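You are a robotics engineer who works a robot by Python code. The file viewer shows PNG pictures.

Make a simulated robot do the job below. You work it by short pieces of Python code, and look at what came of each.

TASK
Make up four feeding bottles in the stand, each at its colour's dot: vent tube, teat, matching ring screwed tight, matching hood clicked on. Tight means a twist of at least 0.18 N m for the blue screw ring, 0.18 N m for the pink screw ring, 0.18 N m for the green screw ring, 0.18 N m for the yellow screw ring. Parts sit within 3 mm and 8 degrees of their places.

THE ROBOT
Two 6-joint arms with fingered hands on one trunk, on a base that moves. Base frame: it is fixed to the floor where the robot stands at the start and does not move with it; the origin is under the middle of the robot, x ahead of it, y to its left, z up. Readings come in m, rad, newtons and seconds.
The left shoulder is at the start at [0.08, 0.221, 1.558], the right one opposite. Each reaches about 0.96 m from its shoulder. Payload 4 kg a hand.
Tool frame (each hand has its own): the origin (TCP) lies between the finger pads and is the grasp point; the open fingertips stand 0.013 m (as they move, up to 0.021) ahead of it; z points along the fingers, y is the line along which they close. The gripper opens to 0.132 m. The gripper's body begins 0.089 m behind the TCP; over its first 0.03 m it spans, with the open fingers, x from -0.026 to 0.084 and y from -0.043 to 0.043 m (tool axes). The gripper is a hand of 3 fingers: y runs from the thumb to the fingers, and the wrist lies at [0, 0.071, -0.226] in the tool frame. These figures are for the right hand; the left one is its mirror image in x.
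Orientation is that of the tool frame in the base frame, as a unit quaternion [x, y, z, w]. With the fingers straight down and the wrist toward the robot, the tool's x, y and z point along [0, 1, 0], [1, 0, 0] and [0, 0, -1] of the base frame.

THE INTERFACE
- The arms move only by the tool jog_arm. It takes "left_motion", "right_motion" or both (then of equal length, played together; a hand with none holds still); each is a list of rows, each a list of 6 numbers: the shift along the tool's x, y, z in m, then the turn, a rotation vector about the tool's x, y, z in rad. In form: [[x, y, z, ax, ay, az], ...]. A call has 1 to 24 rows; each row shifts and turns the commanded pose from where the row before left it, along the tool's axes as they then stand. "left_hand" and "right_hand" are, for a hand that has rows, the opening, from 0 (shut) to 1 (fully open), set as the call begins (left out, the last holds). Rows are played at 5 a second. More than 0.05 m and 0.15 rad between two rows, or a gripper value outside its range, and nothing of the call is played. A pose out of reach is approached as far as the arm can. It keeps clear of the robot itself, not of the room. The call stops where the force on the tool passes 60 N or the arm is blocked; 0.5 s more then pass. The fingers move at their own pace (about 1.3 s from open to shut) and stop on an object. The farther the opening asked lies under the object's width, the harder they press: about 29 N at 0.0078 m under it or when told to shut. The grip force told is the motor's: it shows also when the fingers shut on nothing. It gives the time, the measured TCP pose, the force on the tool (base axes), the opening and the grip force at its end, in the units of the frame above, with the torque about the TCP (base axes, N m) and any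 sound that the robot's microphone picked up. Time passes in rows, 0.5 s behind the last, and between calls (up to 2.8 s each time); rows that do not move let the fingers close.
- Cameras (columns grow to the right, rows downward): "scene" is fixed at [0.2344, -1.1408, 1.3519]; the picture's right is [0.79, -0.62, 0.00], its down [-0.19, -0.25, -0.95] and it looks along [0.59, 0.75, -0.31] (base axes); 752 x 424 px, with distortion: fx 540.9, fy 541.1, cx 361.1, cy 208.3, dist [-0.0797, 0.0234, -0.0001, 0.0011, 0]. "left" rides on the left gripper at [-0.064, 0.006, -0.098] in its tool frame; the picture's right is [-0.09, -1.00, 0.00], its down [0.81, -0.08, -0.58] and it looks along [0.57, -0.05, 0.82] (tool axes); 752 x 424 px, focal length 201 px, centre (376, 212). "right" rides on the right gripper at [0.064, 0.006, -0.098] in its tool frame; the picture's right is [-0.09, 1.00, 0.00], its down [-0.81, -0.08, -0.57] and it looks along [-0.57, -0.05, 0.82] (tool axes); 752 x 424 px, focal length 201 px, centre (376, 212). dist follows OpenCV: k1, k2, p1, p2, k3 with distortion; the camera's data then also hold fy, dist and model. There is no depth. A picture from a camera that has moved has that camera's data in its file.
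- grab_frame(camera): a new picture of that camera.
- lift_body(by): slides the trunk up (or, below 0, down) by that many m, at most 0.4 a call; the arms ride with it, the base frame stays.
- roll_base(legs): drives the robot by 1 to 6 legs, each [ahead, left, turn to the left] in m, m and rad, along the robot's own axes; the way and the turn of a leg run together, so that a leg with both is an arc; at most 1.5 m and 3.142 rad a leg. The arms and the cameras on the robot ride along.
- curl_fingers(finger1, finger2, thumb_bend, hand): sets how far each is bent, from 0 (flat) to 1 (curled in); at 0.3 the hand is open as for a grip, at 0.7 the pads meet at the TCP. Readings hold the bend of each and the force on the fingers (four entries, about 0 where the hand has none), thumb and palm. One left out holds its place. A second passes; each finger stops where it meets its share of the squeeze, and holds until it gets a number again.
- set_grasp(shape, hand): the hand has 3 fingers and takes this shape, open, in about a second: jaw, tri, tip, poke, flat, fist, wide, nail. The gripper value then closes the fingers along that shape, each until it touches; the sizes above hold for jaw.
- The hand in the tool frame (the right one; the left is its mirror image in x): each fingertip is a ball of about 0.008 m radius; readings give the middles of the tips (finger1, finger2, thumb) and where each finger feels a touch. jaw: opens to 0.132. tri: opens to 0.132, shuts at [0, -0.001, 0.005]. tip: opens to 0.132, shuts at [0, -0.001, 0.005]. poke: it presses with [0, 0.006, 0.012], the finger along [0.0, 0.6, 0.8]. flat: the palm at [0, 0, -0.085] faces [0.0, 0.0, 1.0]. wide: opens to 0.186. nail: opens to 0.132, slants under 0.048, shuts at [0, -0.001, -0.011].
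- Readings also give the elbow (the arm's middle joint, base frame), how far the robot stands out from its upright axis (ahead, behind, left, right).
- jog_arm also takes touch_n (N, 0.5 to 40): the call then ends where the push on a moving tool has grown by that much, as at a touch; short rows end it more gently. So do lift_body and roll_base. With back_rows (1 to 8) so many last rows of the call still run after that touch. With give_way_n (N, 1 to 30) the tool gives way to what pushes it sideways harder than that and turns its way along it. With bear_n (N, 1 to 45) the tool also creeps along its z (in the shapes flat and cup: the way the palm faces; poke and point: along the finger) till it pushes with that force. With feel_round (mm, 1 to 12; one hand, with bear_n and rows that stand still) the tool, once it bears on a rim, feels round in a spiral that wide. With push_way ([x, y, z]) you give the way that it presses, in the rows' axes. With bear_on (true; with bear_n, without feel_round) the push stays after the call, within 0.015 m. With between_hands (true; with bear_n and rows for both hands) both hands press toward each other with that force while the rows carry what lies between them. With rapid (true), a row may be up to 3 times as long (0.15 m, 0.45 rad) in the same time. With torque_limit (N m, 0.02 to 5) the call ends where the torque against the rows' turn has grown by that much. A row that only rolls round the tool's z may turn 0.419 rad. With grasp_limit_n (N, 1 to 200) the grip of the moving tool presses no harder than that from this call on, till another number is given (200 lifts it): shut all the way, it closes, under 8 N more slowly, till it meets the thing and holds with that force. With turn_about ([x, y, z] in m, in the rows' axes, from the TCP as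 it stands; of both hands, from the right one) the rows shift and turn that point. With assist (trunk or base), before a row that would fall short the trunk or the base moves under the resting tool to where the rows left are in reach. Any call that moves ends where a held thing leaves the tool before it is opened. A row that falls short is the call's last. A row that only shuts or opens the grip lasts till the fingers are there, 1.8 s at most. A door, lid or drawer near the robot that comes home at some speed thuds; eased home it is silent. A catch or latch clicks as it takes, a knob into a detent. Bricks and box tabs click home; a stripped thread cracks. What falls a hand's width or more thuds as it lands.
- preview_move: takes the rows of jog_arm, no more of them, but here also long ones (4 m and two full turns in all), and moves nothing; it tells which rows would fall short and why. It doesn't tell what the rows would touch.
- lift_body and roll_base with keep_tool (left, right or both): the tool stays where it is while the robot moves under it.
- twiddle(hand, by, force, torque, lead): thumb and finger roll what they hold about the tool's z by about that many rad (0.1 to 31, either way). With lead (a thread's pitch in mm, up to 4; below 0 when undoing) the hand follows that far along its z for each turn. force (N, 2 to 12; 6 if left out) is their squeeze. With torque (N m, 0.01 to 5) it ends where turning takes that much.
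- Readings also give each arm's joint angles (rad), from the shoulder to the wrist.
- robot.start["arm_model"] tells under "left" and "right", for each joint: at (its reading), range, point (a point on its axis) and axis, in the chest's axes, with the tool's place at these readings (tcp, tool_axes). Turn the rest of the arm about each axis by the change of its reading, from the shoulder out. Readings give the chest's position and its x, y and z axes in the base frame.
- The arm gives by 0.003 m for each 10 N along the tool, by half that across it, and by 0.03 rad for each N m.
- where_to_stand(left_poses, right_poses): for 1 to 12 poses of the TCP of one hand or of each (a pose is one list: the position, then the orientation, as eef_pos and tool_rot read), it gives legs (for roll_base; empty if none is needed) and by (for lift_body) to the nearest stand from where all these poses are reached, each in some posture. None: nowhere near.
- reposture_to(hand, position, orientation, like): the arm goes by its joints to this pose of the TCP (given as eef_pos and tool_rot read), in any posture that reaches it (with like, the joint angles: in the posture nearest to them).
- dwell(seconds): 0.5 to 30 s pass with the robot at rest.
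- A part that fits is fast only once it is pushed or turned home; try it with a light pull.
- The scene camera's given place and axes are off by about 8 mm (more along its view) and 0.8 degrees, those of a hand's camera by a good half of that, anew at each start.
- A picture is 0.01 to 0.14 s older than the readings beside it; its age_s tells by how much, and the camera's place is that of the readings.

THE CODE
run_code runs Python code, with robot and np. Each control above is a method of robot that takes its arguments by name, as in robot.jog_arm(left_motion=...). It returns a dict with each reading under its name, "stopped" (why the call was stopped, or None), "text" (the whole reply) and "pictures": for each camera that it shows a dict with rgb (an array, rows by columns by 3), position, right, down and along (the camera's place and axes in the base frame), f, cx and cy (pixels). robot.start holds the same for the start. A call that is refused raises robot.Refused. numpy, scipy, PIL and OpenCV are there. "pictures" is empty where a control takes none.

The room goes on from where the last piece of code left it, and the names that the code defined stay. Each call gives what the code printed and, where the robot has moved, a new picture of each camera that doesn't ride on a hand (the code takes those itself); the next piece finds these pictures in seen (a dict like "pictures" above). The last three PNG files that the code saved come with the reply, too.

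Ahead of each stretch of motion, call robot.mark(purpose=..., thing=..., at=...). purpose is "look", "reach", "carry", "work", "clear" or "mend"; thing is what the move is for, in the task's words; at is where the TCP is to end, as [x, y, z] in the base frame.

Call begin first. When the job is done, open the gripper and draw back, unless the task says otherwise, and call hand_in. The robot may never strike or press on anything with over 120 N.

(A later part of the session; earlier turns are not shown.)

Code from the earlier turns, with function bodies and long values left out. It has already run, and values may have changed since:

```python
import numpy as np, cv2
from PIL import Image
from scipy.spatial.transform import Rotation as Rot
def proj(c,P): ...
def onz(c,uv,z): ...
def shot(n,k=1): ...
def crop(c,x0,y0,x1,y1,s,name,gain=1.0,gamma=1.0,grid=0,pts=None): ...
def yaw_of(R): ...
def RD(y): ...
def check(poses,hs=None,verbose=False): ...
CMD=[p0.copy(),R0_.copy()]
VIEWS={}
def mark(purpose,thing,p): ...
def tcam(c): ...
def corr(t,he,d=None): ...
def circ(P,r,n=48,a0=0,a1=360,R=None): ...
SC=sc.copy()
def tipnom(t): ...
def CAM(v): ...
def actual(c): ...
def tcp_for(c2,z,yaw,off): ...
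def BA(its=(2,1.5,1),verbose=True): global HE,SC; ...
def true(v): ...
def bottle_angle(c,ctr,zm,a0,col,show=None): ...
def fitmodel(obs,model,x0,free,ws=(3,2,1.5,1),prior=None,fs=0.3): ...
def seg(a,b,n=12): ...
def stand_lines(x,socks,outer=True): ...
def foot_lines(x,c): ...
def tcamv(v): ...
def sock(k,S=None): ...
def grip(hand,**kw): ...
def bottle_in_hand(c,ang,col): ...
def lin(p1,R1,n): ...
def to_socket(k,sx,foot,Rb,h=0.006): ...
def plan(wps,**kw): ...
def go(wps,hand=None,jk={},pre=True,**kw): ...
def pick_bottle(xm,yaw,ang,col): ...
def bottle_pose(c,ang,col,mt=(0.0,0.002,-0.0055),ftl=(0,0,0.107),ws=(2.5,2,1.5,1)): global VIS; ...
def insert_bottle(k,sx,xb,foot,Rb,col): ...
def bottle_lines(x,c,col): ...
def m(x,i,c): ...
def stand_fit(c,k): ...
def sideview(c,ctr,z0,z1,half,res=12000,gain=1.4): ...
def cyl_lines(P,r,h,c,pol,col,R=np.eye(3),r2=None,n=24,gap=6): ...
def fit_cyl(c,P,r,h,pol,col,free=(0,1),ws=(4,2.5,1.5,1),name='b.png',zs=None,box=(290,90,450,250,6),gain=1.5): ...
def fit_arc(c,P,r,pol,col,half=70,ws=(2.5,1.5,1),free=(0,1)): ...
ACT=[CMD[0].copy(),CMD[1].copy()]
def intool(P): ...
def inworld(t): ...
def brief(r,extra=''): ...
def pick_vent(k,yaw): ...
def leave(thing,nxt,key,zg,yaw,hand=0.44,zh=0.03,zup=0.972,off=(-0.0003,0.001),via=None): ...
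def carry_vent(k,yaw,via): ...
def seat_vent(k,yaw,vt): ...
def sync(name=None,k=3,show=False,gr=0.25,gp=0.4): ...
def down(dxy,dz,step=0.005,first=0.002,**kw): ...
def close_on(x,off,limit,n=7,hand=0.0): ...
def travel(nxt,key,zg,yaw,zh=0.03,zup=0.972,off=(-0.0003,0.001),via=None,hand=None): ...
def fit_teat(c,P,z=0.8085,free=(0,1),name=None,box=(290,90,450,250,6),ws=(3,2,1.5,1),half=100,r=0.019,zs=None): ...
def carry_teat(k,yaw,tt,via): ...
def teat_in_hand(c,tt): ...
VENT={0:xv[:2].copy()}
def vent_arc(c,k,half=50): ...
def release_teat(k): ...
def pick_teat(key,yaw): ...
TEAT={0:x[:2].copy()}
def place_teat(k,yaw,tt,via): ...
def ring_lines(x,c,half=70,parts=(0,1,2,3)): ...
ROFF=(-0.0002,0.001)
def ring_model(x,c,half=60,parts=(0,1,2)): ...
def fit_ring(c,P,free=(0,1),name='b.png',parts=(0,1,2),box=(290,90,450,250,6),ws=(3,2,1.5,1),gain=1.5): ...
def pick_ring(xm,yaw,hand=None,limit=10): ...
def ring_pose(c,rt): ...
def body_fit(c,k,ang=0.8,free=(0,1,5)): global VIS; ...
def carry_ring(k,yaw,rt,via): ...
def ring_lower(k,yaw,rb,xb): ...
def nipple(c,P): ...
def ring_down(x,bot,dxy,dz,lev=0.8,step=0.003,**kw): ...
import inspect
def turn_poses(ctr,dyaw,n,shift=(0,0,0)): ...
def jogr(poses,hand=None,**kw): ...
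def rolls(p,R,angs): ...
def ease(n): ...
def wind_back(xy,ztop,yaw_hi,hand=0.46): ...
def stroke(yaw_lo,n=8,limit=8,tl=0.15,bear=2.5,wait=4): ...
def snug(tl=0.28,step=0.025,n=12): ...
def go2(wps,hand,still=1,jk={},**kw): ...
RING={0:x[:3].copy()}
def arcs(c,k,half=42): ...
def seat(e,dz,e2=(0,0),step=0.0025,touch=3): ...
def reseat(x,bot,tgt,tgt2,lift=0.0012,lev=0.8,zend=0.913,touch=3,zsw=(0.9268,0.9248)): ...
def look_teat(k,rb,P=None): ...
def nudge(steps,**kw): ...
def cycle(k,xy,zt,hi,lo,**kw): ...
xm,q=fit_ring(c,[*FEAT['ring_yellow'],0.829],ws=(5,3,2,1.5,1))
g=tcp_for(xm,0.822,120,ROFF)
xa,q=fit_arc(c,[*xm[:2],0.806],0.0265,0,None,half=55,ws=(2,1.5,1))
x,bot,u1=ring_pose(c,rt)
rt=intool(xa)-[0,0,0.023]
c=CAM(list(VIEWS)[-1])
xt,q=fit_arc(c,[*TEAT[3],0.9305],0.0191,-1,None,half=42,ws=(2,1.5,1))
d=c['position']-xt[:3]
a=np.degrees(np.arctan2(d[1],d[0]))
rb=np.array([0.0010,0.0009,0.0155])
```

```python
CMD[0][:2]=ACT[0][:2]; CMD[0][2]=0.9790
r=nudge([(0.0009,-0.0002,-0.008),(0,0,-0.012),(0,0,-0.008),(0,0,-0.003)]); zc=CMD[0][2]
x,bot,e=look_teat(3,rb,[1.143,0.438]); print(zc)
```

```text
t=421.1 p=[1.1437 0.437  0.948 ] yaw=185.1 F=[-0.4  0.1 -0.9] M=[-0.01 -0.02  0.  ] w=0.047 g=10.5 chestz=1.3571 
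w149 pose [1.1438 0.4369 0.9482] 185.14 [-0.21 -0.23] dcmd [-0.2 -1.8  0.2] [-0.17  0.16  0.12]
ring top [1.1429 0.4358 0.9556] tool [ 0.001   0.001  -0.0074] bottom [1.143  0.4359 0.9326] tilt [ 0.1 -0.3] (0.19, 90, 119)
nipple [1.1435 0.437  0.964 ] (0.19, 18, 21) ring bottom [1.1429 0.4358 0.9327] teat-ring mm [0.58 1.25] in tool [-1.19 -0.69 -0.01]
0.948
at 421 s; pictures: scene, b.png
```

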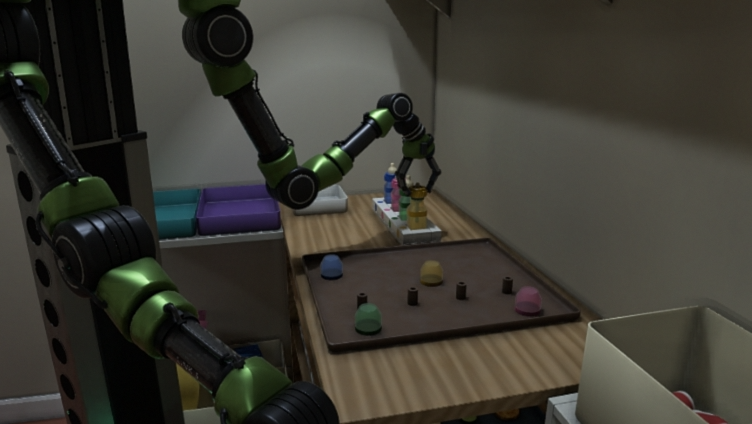

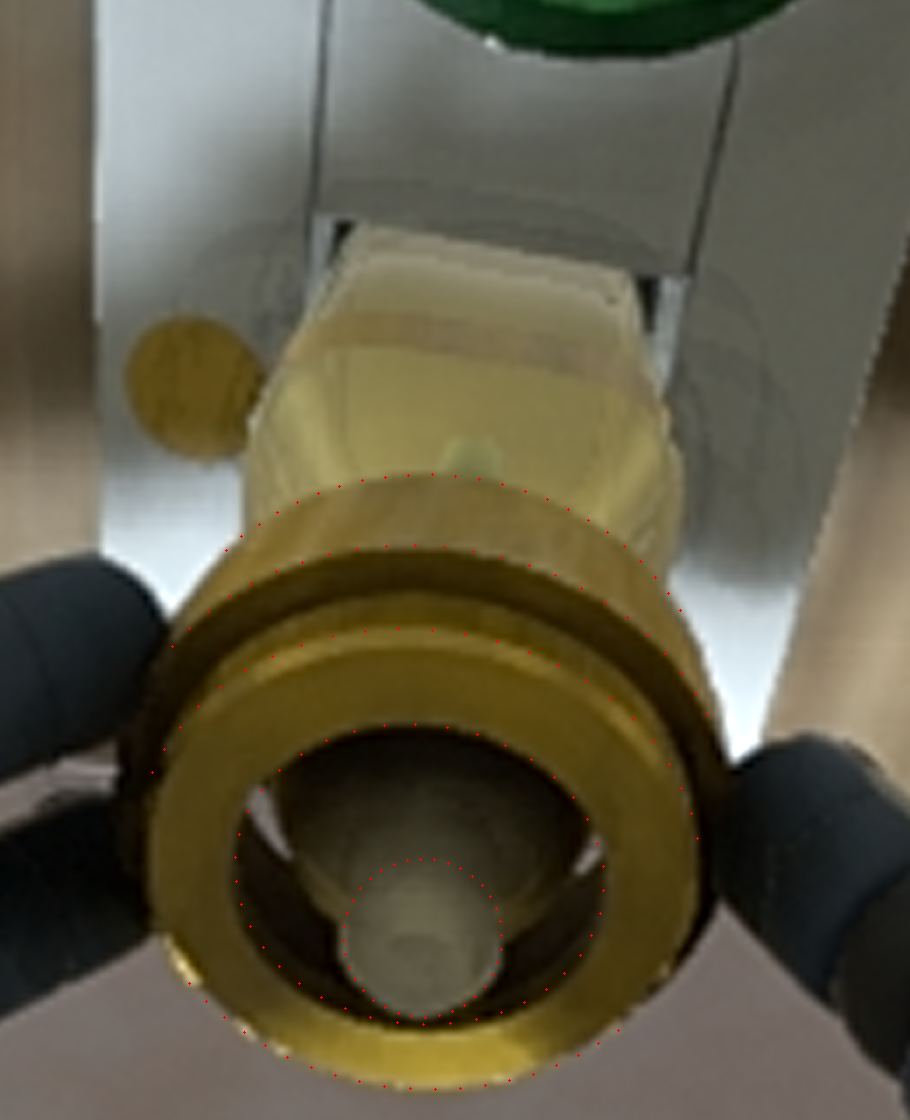

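```python
r=nudge([(0.0006,0.0003,-0.0003),(0,0,-0.0015),(0,0,-0.0017),(0.0003,-0.0002,-0.0015),(0,0,-0.002),(0,0,0),(0,0,0)])
c=sync(); x,bot,u1=ring_pose(c,rb-[0,0,0.023]); xb,u2=body_fit(c,3); print(inworld(rb))
crop(c,300,85,430,245,7,'b.png',1.3,0.85,pts=np.vstack([u1,u2]))
```

```text
t=422.6 p=[1.1452 0.4368 0.9398] yaw=185.1 F=[ 0.1 -0.  -0.1] M=[ 0.    0.02 -0.01] w=0.047 g=10.4 chestz=1.3571 
w150 pose [1.1446 0.4373 0.9404] 185.15 [-0.29 -0.27] dcmd [-0.2 -0.8 -0.6] [-0.17  0.19  0.1 ]
ring top [1.1437 0.4357 0.9468] tool [ 0.0015  0.001  -0.0063] bottom [1.144  0.4358 0.9238] tilt [ 0.3 -0.6] (0.17, 99, 114)
bottle by its band [1.1421 0.4361] 1.5 (0.17, 27, 30)
[1.1437 0.4361 0.9249]
at 423 s; pictures: scene, b.png
```

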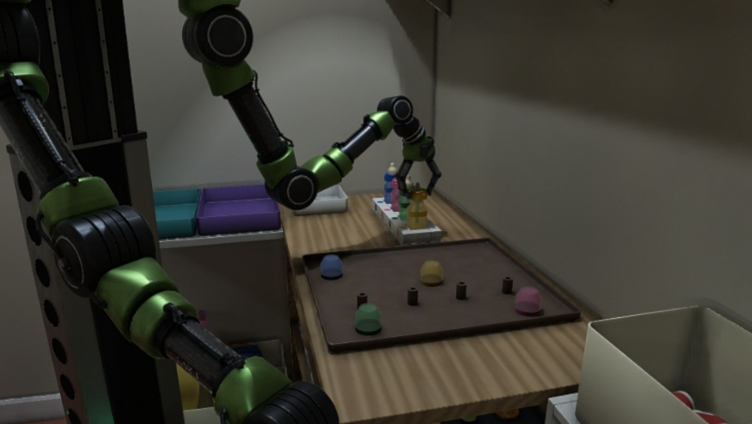

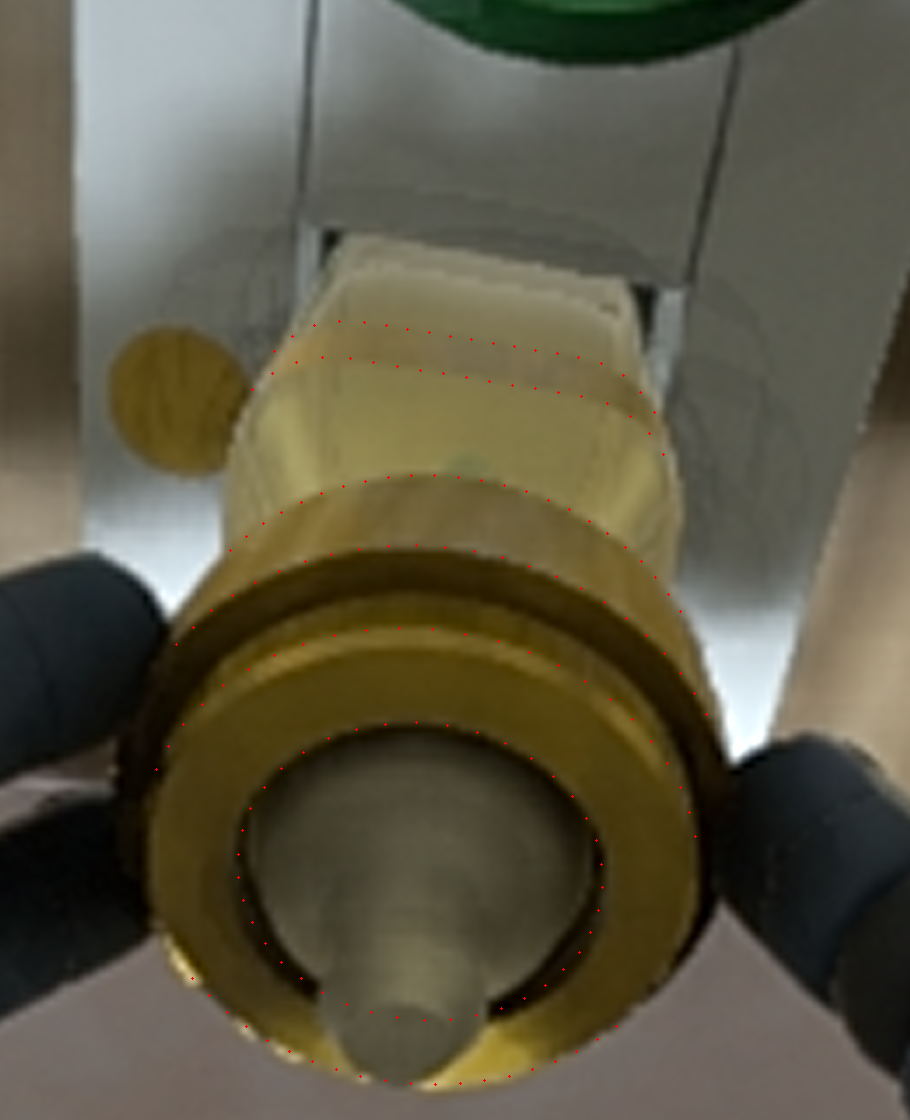

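```python
r=nudge([(-0.001,0.0001,0),(0,0,-0.0005)]+[(0,0,-0.002)]*6,touch_n=3)
c=sync(); x,bot,u1=ring_pose(c,rb-[0,0,0.023]); xb,u2=body_fit(c,3); print(inworld(rb))
crop(c,300,85,430,245,7,'b.png',1.3,0.85,pts=np.vstack([u1,u2]))
print([ (y,check([(np.array([1.1425,0.4368,0.93]),RD(y))])['margin']) for y in (189,188,187,120,118,116,114)])
```

```text
t=424.8 p=[1.1435 0.4377 0.9335] yaw=185.1 F=[ 0.1 -0.9  0.7] M=[0.01 0.04 0.  ] w=0.047 g=10.5 chestz=1.3571 
   | stopped in row 8 (left hand): the force on the tool changed by as much as was asked; the commanded pose now lies on the row's line, as far along as the tool got
w151 pose [1.1434 0.4379 0.9329] 185.1 [-0.28 -0.22] dcmd [-0.4  0.1  4.6] [-0.08  0.14  0.02]
ring top [1.1427 0.4364 0.9397] tool [ 0.0015  0.0008 -0.0068] bottom [1.1428 0.4365 0.9167] tilt [ 0.2 -0.2] (0.21, 94, 118)
bottle by its band [1.1428 0.4365] 2.0 (0.24, 27, 32)
[1.1425 0.4368 0.9174]
[(189, np.float64(0.049)), (188, np.float64(0.066)), (187, np.float64(0.083)), (120, np.float64(0.122)), (118, np.float64(0.103)), (116, np.float64(0.085)), (114, np.float64(0.066))]
at 425 s; pictures: scene, b.png
```

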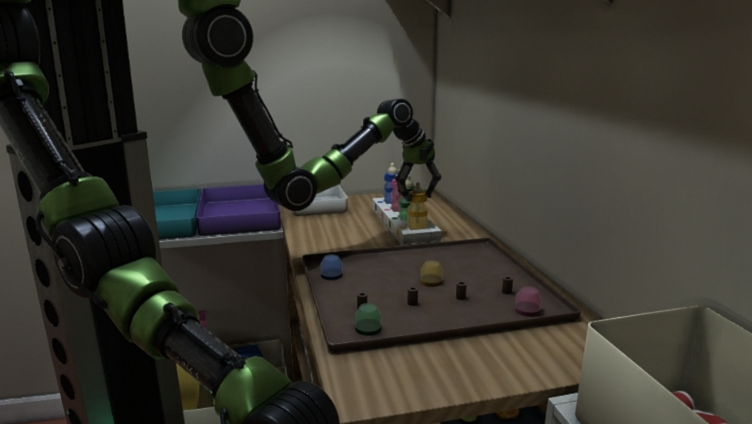

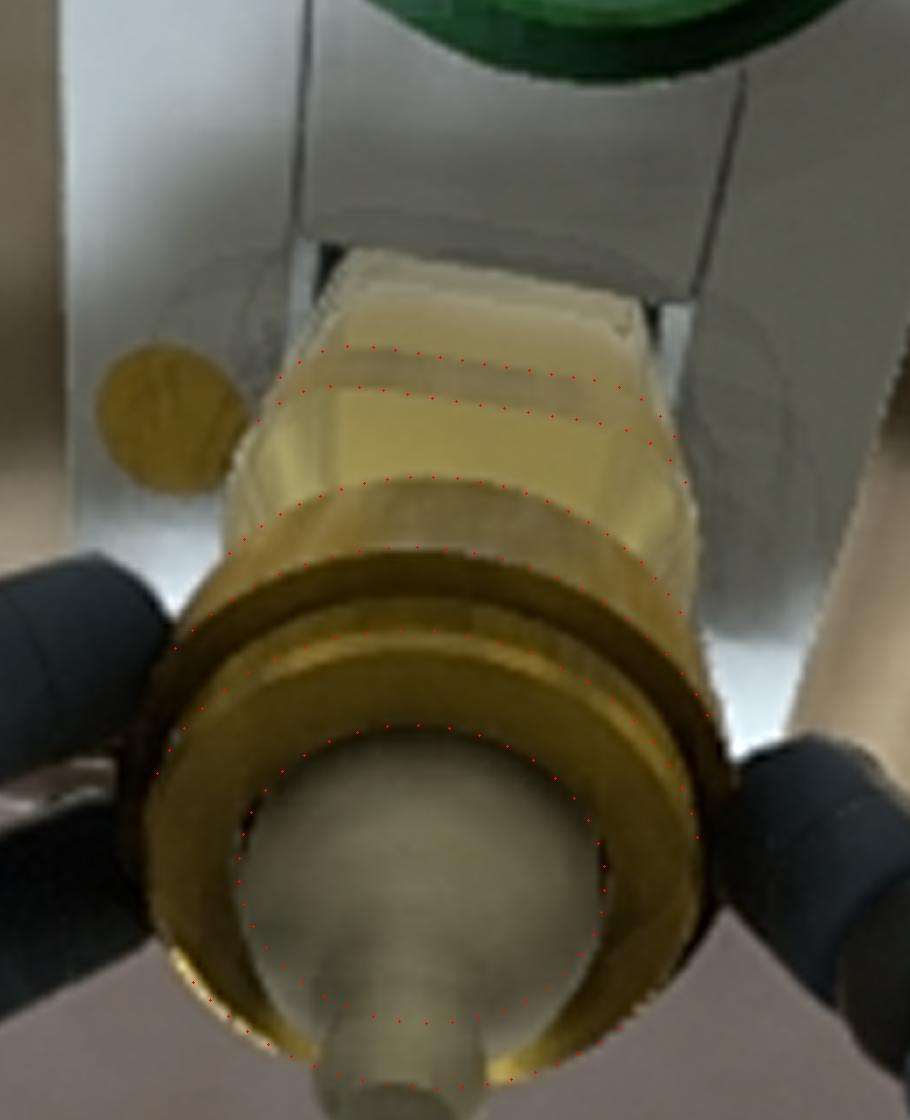

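```python
mark('work','screw the yellow ring tight',(1.1427,0.4368,0.925))
CMD[0][:2]=[1.1433,0.4376]
p,R=CMD[0].copy(),CMD[1].copy()
r=jogr(rolls(p,R,np.radians(yaw_of(R)%360-117)*ease(6)),bear_n=3,torque_limit=0.15)
c=sync(show=True); x,bot,u1=ring_pose(c,np.array([0.0012,0.0008,-0.0072]))
crop(c,280,70,450,260,6,'b.png',1.3,0.85,pts=u1)
```

```text
t=426.5 p=[1.1432 0.4382 0.933 ] yaw=116.9 F=[ 0.4 -0.8  2.7] M=[-0.08 -0.04  0.03] w=0.0472 g=10.2 chestz=1.3571 
w152 pose [1.1441 0.4381 0.9326] 116.78 [ 0.24 -0.35] dcmd [ 0.8  0.5 -0.3] [-0.19 -0.42 -0.22]
ring top [1.1426 0.4383 0.9401] tool [ 0.0012  0.0008 -0.0075] bottom [1.1428 0.4378 0.9171] tilt [-1.3 -0.4] (0.22, 95, 115)
at 427 s; pictures: scene, a.png, b.png
```

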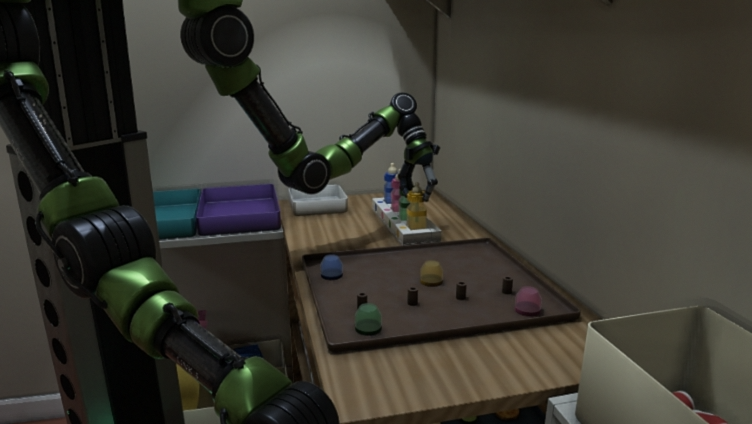

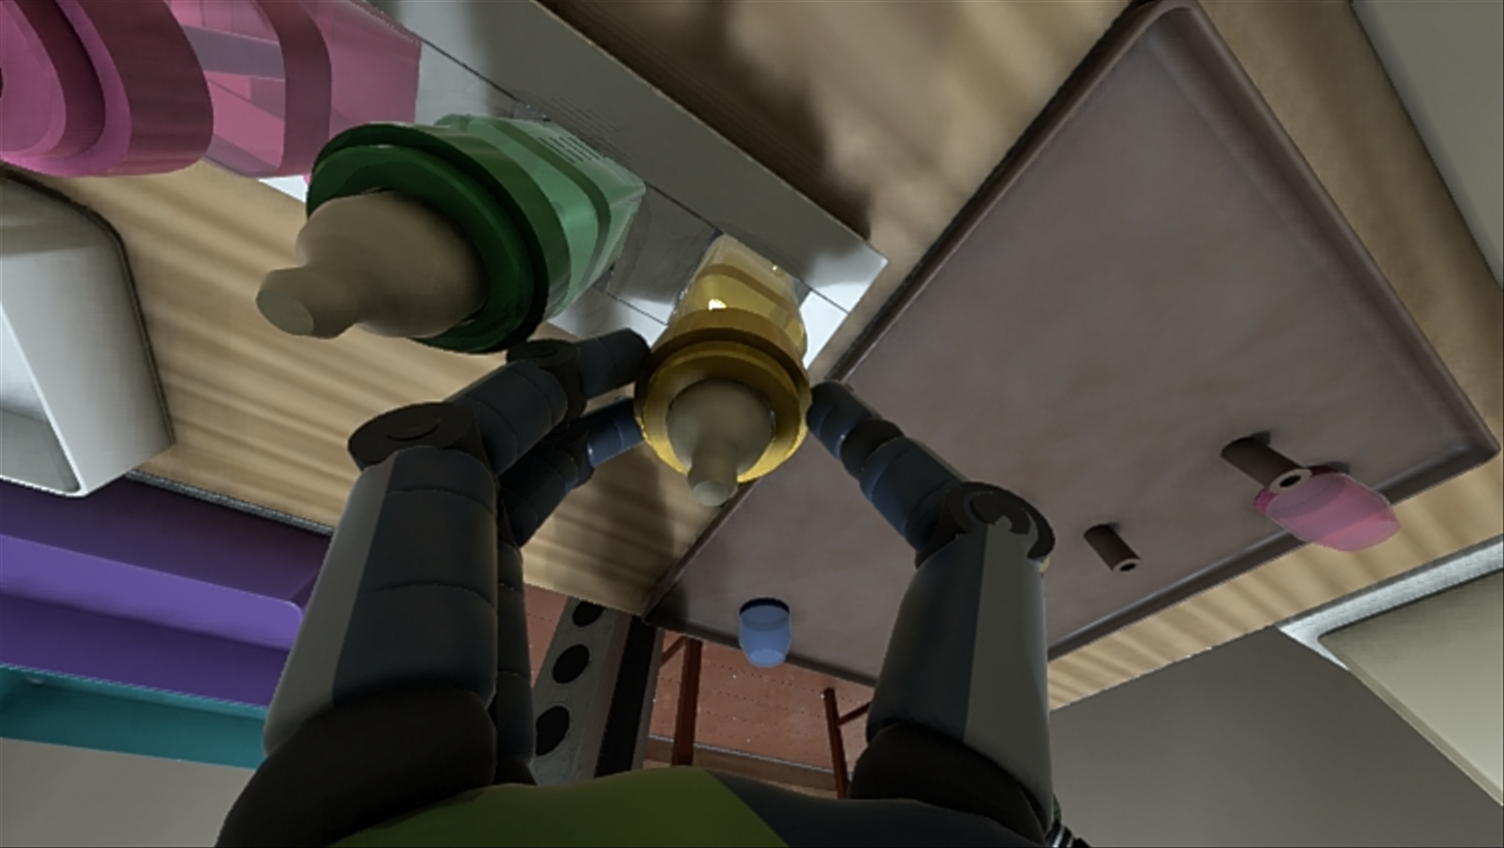

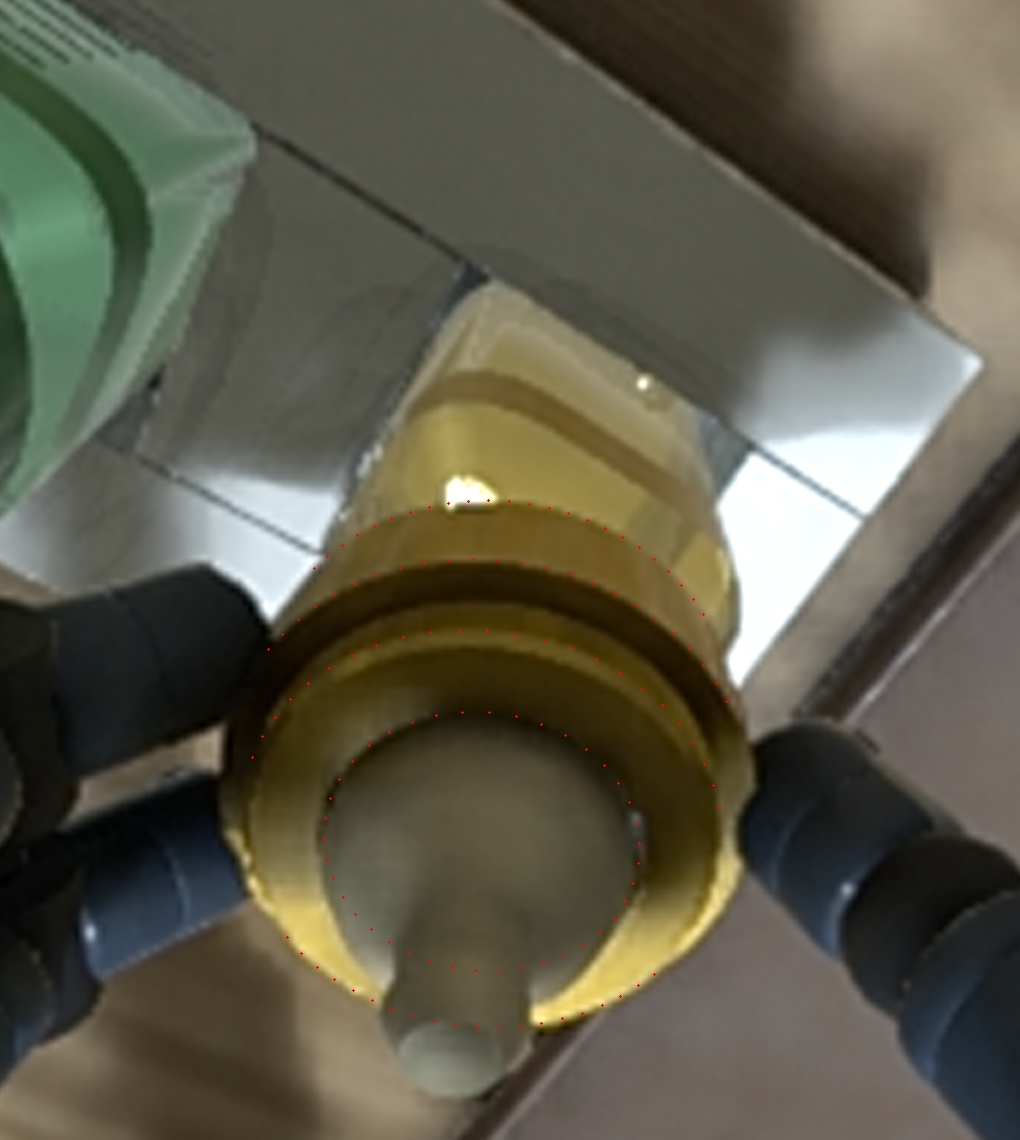

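```python
zt=0.9394; CMD[0][:2]=ACT[0][:2]-[0.0003,0.0002]
for i in range(3):
    r,x=cycle(3,(1.1428,0.4368),zt,189,117,n=6); zt=0.5*(x[2]+zt-0.0008)
    if r['stopped'] or abs(r['left_wrist_torque'][2])>0.11: break
```

```text
t=429.3 p=[1.1435 0.4388 0.9313] yaw=189.1 F=[-0.4  0.6  0.5] M=[-0.01  0.03  0.  ] w=0.0605 g=0.0 chestz=1.3571 
t=433.2 p=[1.1441 0.438  0.9299] yaw=116.8 F=[ 1.1 -2.   3.3] M=[-0.15 -0.07  0.07] w=0.0456 g=8.4 chestz=1.3571 
w153 pose [1.1439 0.4375 0.93  ] 116.73 [0.33 0.12] dcmd [ 1.1  0.7 -1.4] [ 0.12 -0.32 -0.27]
ring top [1.142  0.4369 0.9359] tool [ 0.002   0.0003 -0.0059] bottom [1.1422 0.4368 0.9129] tilt [-0.2 -0.5] (0.3, 56, 79)
t=436.0 p=[1.1428 0.4384 0.9298] yaw=189.2 F=[-0.7  0.3 -0.1] M=[-0.02 -0.01  0.  ] w=0.0598 g=0.1 chestz=1.3571 
t=439.9 p=[1.1423 0.4358 0.9276] yaw=116.9 F=[0.5 0.7 2.3] M=[-0.03 -0.03  0.05] w=0.0473 g=8.7 chestz=1.3571 
w154 pose [1.1431 0.4366 0.9276] 116.86 [ 0.08 -0.11] dcmd [ 0.3 -0.2 -1.7] [-0.11 -0.08 -0.14]
ring top [1.1424 0.4372 0.9356] tool [ 0.0004  0.0008 -0.008 ] bottom [1.143  0.4353 0.9127] tilt [-4.6 -1.7] (0.24, 54, 75)
t=442.7 p=[1.143  0.4382 0.9275] yaw=189.2 F=[-0.3 -0.8  0.4] M=[ 0.   -0.03  0.  ] w=0.06 g=0.1 chestz=1.3571 
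t=446.3 p=[1.1428 0.4375 0.9259] yaw=117.1 F=[ 1.5 -0.8  0.4] M=[-0.07 -0.03  0.03] w=0.0465 g=7.7 chestz=1.3571 
w155 pose [1.1426 0.4372 0.926 ] 117.05 [0.06 0.15] dcmd [-0.2  0.4 -2.1] [ 0.15 -0.06  0.05]
ring top [1.1415 0.4374 0.9345] tool [ 0.0008  0.0006 -0.0085] bottom [1.1408 0.4383 0.9115] tilt [2.2 1.9] (0.35, 54, 83)
at 446 s; pictures: scene, b.png
```

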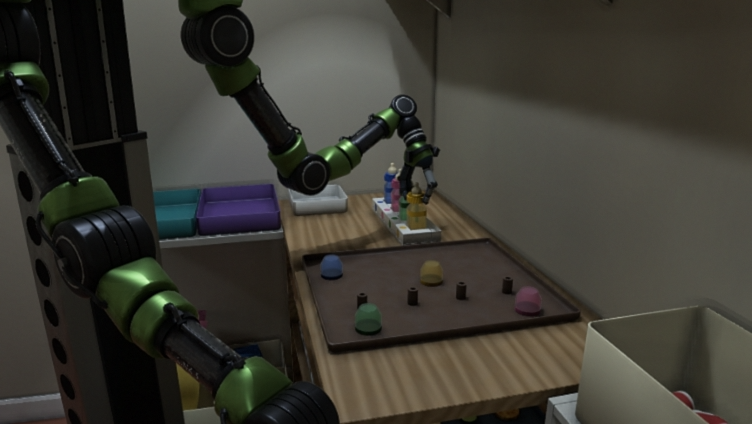

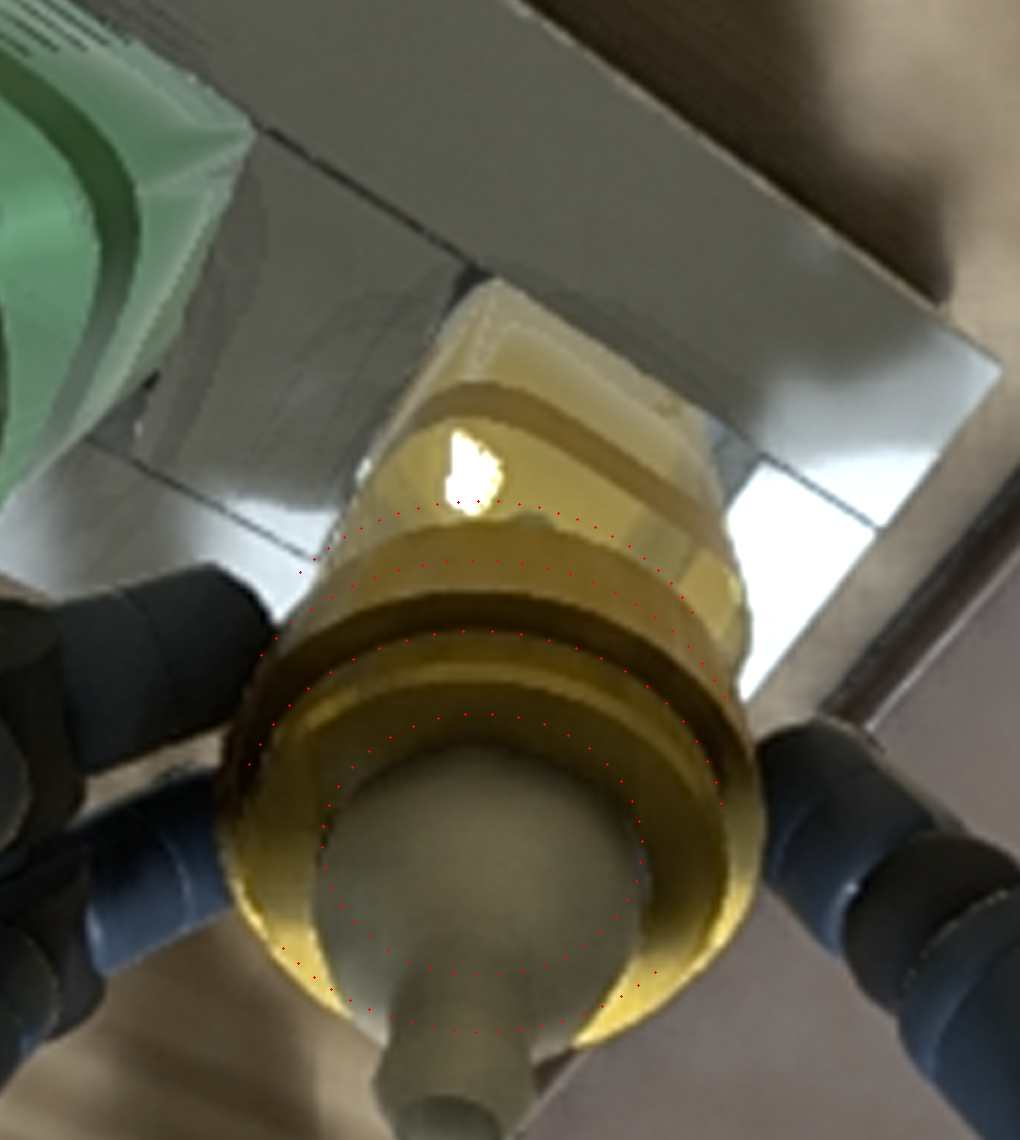

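```python
import io,contextlib
def ring_best(c,xs=(-0.001,0.001,0.003),zs=(-0.007,-0.009,-0.011,-0.013)):
    best=None
    for xo in xs:
        for zo in zs:
            f=io.StringIO()
            with contextlib.redirect_stdout(f): o=ring_pose(c,np.array([xo,0.0008,zo]))
            s=f.getvalue(); q=eval(s[s.rindex('('):]); sc=q[1]-50*q[0]
            if best is None or sc>best[0]: best=(sc,o,s)
    print(best[2],end=''); return best[1]
A0=(ACT[0].copy(),ACT[1].copy())
for n in ['w153','w154','w155']:
    cc=CAM(n); p_,R_=actual(VIEWS[n]); p2,R2=VIEWS[n]['rd']; ACT[0]=(p_+p2)/2; ACT[1]=Rot.from_rotvec(Rot.from_matrix(R2@R_.T).as_rotvec()/2).as_matrix()@R_
    x,bot,u1=ring_best(cc)
ACT[0],ACT[1]=A0
crop(cc,280,70,450,260,6,'b.png',1.3,0.85,pts=u1)
```

```text
ring top [1.1409 0.4365 0.9393] tool [ 0.0031  0.0005 -0.0093] bottom [1.1414 0.4364 0.9163] tilt [-0.4 -1.3] (0.16, 91, 111)
ring top [1.141  0.4371 0.9386] tool [ 0.0017  0.0014 -0.011 ] bottom [1.1415 0.4368 0.9156] tilt [-0.8 -1.5] (0.22, 94, 117)
ring top [1.1406 0.4366 0.9375] tool [ 0.002   0.0004 -0.0115] bottom [1.1411 0.4365 0.9145] tilt [-0.2 -1.3] (0.2, 85, 113)
at 446 s; pictures: b.png
```

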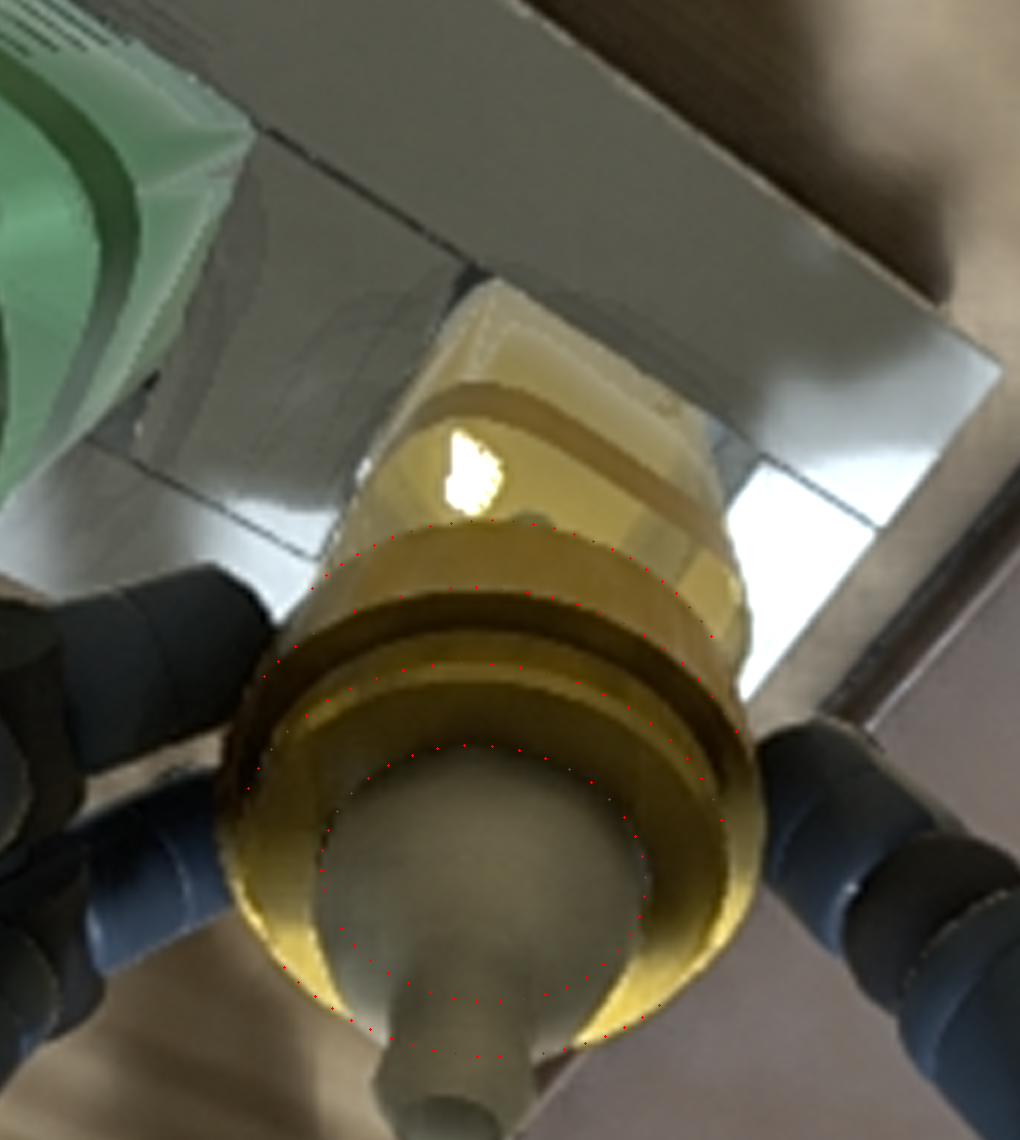

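```python
def cycle(k,xy,zt,hi,lo,**kw):
    CMD[0][2]=ACT[0][2]-0.0004
    wind_back(xy,zt,hi)
    r=stroke(lo,**kw); c=sync(gp=0.5); x,bot,u1=ring_best(c)
    crop(c,280,70,450,260,6,'b.png',1.3,0.85,pts=u1); return r,x
zt=0.9373
for i in range(3):
    r,x=cycle(3,(1.1428,0.4358),zt,189,117,n=6); zt=0.5*(x[2]+zt-0.0008)
    if r['stopped'] or abs(r['left_wrist_torque'][2])>0.11: break
```

```text
t=449.1 p=[1.1444 0.4363 0.9275] yaw=189.4 F=[-1.3 -0.3 -0.1] M=[-0.04  0.01  0.01] w=0.0601 g=0.1 chestz=1.3571 
t=452.8 p=[1.1428 0.4358 0.9277] yaw=117.2 F=[ 0. -1.  2.] M=[0.   0.   0.03] w=0.047 g=8.0 chestz=1.3571 
w156 pose [1.1432 0.4358 0.9273] 117.19 [ 0.04 -0.01] dcmd [ 0.4 -0.  -2. ] [-0.01 -0.04  0.19]
ring top [1.1427 0.4363 0.937 ] tool [ 0.0001  0.0007 -0.0098] bottom [1.1429 0.436  0.914 ] tilt [-0.8 -0.5] (0.18, 90, 112)
t=455.7 p=[1.1446 0.4363 0.9278] yaw=189.4 F=[-0.2  0.  -0.2] M=[ 0.    0.01 -0.02] w=0.0603 g=0.1 chestz=1.3571 
t=459.5 p=[1.1427 0.4356 0.9266] yaw=116.8 F=[ 1.  -1.4  2.2] M=[-0.05 -0.03  0.06] w=0.0474 g=8.0 chestz=1.3571 
w157 pose [1.1428 0.436  0.9266] 116.81 [-0.12 -0.04] dcmd [-0.   0.2 -2.2] [-0.04  0.12 -0.19]
ring top [1.1421 0.4364 0.9353] tool [ 0.0004  0.0006 -0.0087] bottom [1.1425 0.4363 0.9123] tilt [-0.3 -1. ] (0.19, 90, 108)
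t=462.3 p=[1.1428 0.4349 0.9298] yaw=189.2 F=[-0.1  0.3 -0.7] M=[-0.03  0.01  0.01] w=0.0602 g=0.0 chestz=1.3571 
t=466.1 p=[1.1454 0.4363 0.9267] yaw=117.3 F=[ 0.4 -0.6  1.1] M=[ 0.02 -0.01  0.02] w=0.0465 g=7.8 chestz=1.3571 
w158 pose [1.1453 0.4358 0.9267] 117.27 [-0.24  0.09] dcmd [ 2.5  0.  -1. ] [0.09 0.24 0.27]
ring top [1.1457 0.4367 0.9347] tool [-0.0007  0.0006 -0.008 ] bottom [1.1458 0.4366 0.9117] tilt [-0.3 -0.3] (0.21, 81, 106)
at 466 s; pictures: scene, b.png
```

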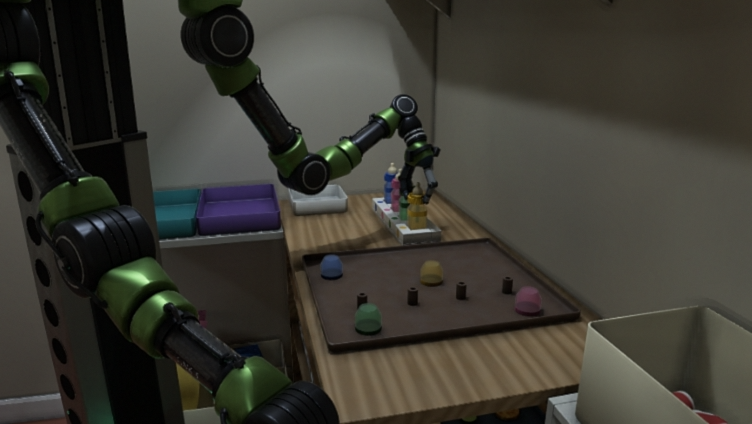

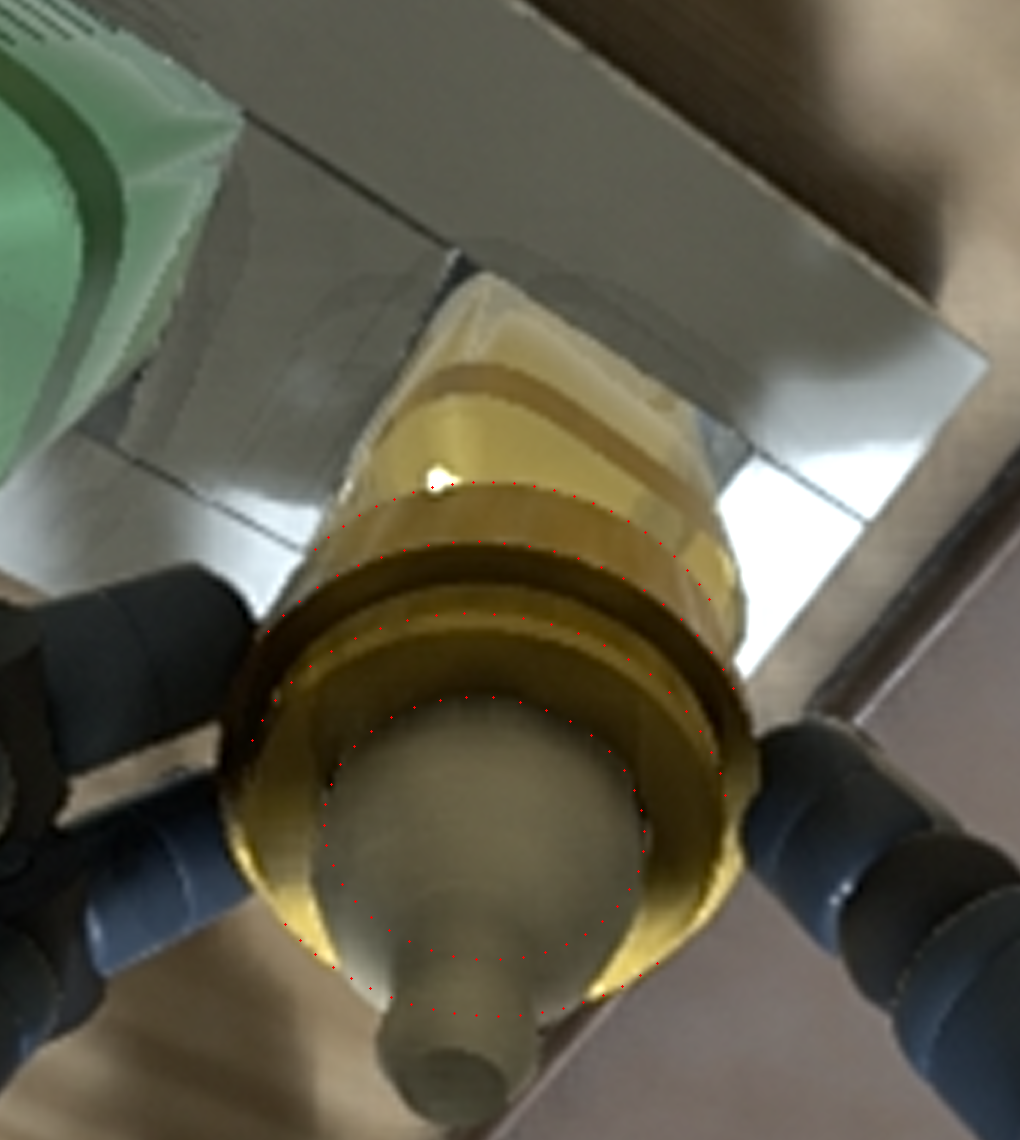

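```python
r,x=cycle(3,(1.1432,0.4362),zt,189,112,n=15,limit=12,tl=0.25,bear=2); zt=x[2]
if r['stopped']:
    r=snug(n=6); c=sync(); x,bot,u1=ring_best(c); crop(c,280,70,450,260,6,'b.png',1.3,0.85,pts=u1); RING[3]=x[:3].copy()
```

```text
t=468.9 p=[1.1422 0.4358 0.9274] yaw=189.0 F=[-0.9 -0.7 -0.1] M=[ 0.08 -0.02  0.  ] w=0.0601 g=0.0 chestz=1.3571 
t=474.6 p=[1.1434 0.435  0.9243] yaw=119.9 F=[ 0.  -0.5  0.3] M=[0.04 0.02 0.05] w=0.0468 g=11.8 chestz=1.3571 
   | stopped in row 19 (left hand): the torque grew by the amount asked; the commanded pose is now the measured one
w159 pose [1.1434 0.436  0.9249] 119.8 [-0.05  0.03] dcmd [ 0.2 -0.2 -1.9] [0.03 0.05 7.8 ]
ring top [1.1433 0.4365 0.9343] tool [-0.0002  0.0005 -0.0094] bottom [1.1435 0.4365 0.9113] tilt [-0.1 -0.5] (0.17, 88, 103)
t=475.8 p=[1.1431 0.4345 0.9242] yaw=117.2 F=[-0.2 -1.1  0.6] M=[-0.01 -0.04  0.2 ] w=0.0463 g=11.6 chestz=1.3571 
   | stopped in row 4 (left hand): the torque grew by the amount asked; the commanded pose is now the measured one
w160 pose [1.1437 0.4348 0.9244] 117.19 [-0.16  0.1 ] dcmd [ 0.3 -1.2 -0.4] [0.08 0.11 5.98]
ring top [1.1436 0.4353 0.9336] tool [-0.0002  0.0005 -0.0091] bottom [1.144  0.4352 0.9106] tilt [-0.4 -0.9] (0.19, 84, 101)
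at 476 s; pictures: scene, b.png
```

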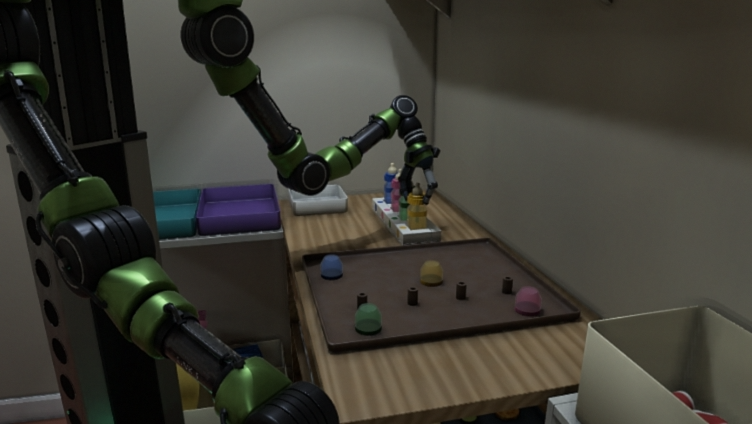

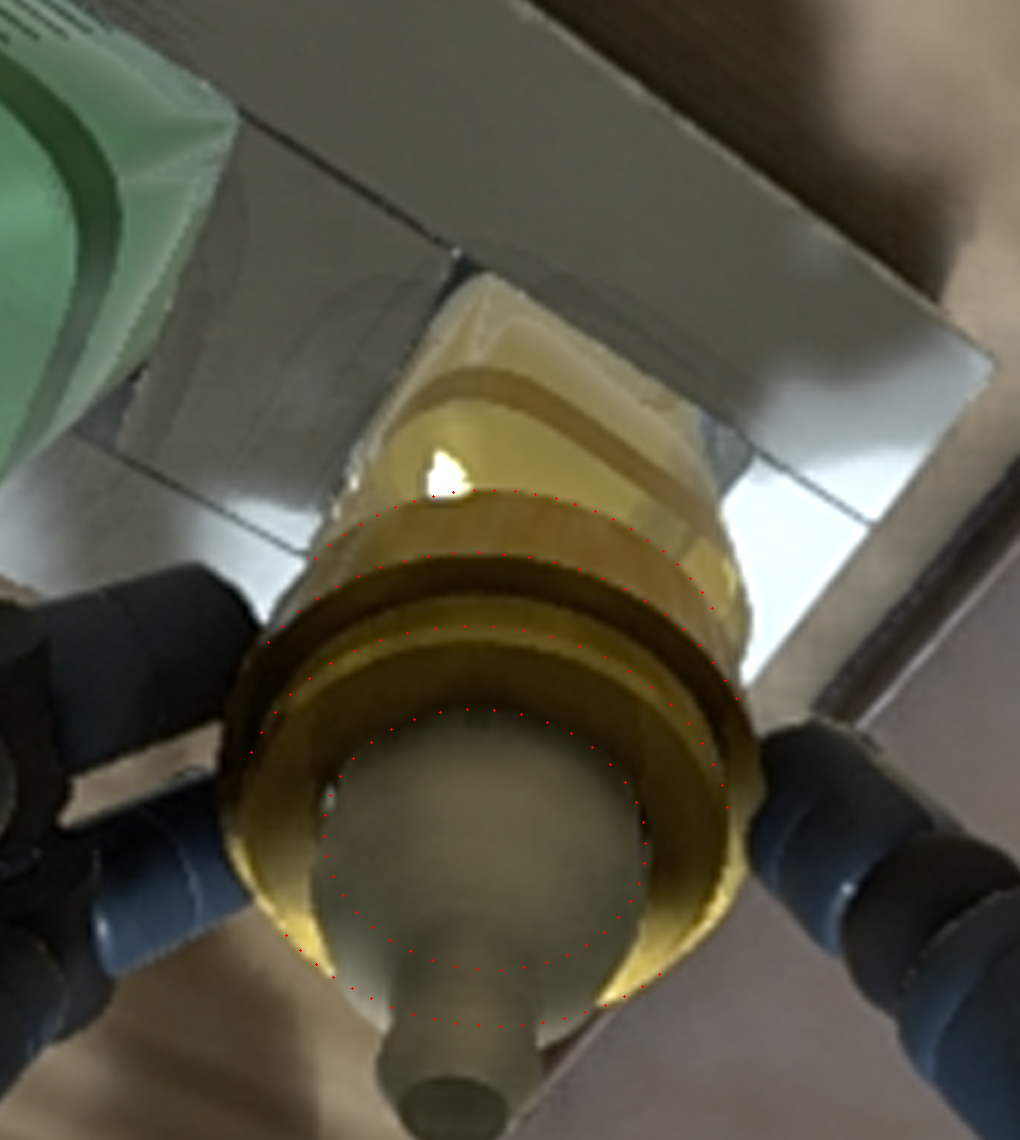

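```python
HOOD={'blue':[0.875,0.245],'pink':[1.245,-0.02],'green':[0.903,-0.021],'yellow':[1.091,0.152]}
rows=[]
for col,P in HOOD.items():
    L=[]
    for n in VIEWS:
        cc=CAM(n); X=np.array([*P,0.83]); uv=proj(cc,X)[0]; d=np.linalg.norm(cc['position']-X)
        if 30<uv[0]<720 and 30<uv[1]<390 and (X-cc['position'])@cc['R'][:,2]>0.05 if 'R' in cc else True:
            L.append((round(d,3),n,uv.round(0)))
    L.sort(key=lambda t:t[0]); print(col,L[:14])
ims=[]
for n,col in [('w128','yellow'),('w129','yellow'),('w146','green'),('w105','yellow')]:
    cc=CAM(n); ims.append(sideview(cc,HOOD[col],0.79,0.87,0.04,res=6000,gain=1.6))
Image.fromarray(np.hstack(ims)).save('a.png')
sc=corr(tcam(shot('scene',6)),SC)
Image.fromarray(np.hstack([sideview(sc,HOOD[col],0.79,0.87,0.04,res=6000,gain=2) for col in HOOD])).save('b.png')
```

```text
blue [(np.float64(0.177), 'w80', array([108., 183.])), (np.float64(0.179), 'w79', array([113., 185.])), (np.float64(0.185), 'w72', array([140., 216.])), (np.float64(0.185), 'w73', array([139., 217.])), (np.float64(0.206), 'w78', array([178., 155.])), (np.float64(0.21), 'w71', array([194., 185.])), (np.float64(0.222), 'w19', array([301., 180.])), (np.float64(0.222), 'w20', array([300., 182.])), (np.float64(0.227), 'w65', array([264., 312.])), (np.float64(0.228), 'w66', array([263., 311.])), (np.float64(0.243), 'w51', array([79., 68.])), (np.float64(0.243), 'w52', array([79., 68.])), (np.float64(0.245), 'w18', array([311., 167.])), (np.float64(0.248), 'w64', array([278., 272.]))]
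pink [(np.float64(0.194), 'w58', array([380., 305.])), (np.float64(0.195), 'w59', array([379., 306.])), (np.float64(0.2), 'w13', array([488.,  40.])), (np.float64(0.2), 'w14', array([488.,  41.])), (np.float64(0.206), 'w32', array([424., 224.])), (np.float64(0.207), 'w38', array([551., 129.])), (np.float64(0.208), 'w31', array([425., 221.])), (np.float64(0.208), 'w37', array([551., 131.])), (np.float64(0.22), 'w57', array([377., 264.])), (np.float64(0.229), 'w36', array([528., 121.])), (np.float64(0.231), 'w30', array([419., 204.])), (np.float64(0.233), 'v10', array([467.,  43.])), (np.float64(0.27), 'v4', array([463., 235.])), (np.float64(0.27), 'v5', array([465., 234.]))]
green [(np.float64(0.168), 'w80', array([605., 192.])), (np.float64(0.169), 'w79', array([599., 194.])), (np.float64(0.191), 'w147', array([297., 299.])), (np.float64(0.192), 'w146', array([299., 300.])), (np.float64(0.198), 'w78', array([545., 163.])), (np.float64(0.199), 'w51', array([436., 211.])), (np.float64(0.2), 'w52', array([436., 211.])), (np.float64(0.218), 'w145', array([310., 259.])), (np.float64(0.227), 'w50', array([429., 194.])), (np.float64(0.238), 'w72', array([477., 318.])), (np.float64(0.238), 'w73', array([478., 319.])), (np.float64(0.258), 'w44', array([357., 275.])), (np.float64(0.258), 'w45', array([357., 276.])), (np.float64(0.259), 'w71', array([463., 281.]))]
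yellow [(np.float64(0.189), 'w37', array([239., 124.])), (np.float64(0.189), 'w38', array([237., 121.])), (np.float64(0.213), 'w36', array([256., 114.])), (np.float64(0.213), 'w130', array([418., 318.])), (np.float64(0.215), 'w129', array([419., 317.])), (np.float64(0.225), 'w25', array([470., 177.])), (np.float64(0.225), 'w26', array([469., 177.])), (np.float64(0.233), 'w128', array([414., 278.])), (np.float64(0.239), 'w66', array([524., 306.])), (np.float64(0.24), 'w65', array([526., 307.])), (np.float64(0.248), 'w106', array([265., 327.])), (np.float64(0.248), 'w107', array([265., 327.])), (np.float64(0.248), 'w108', array([265., 327.])), (np.float64(0.254), 'w31', array([175., 192.]))]
at 476 s; pictures: a.png, b.png
```

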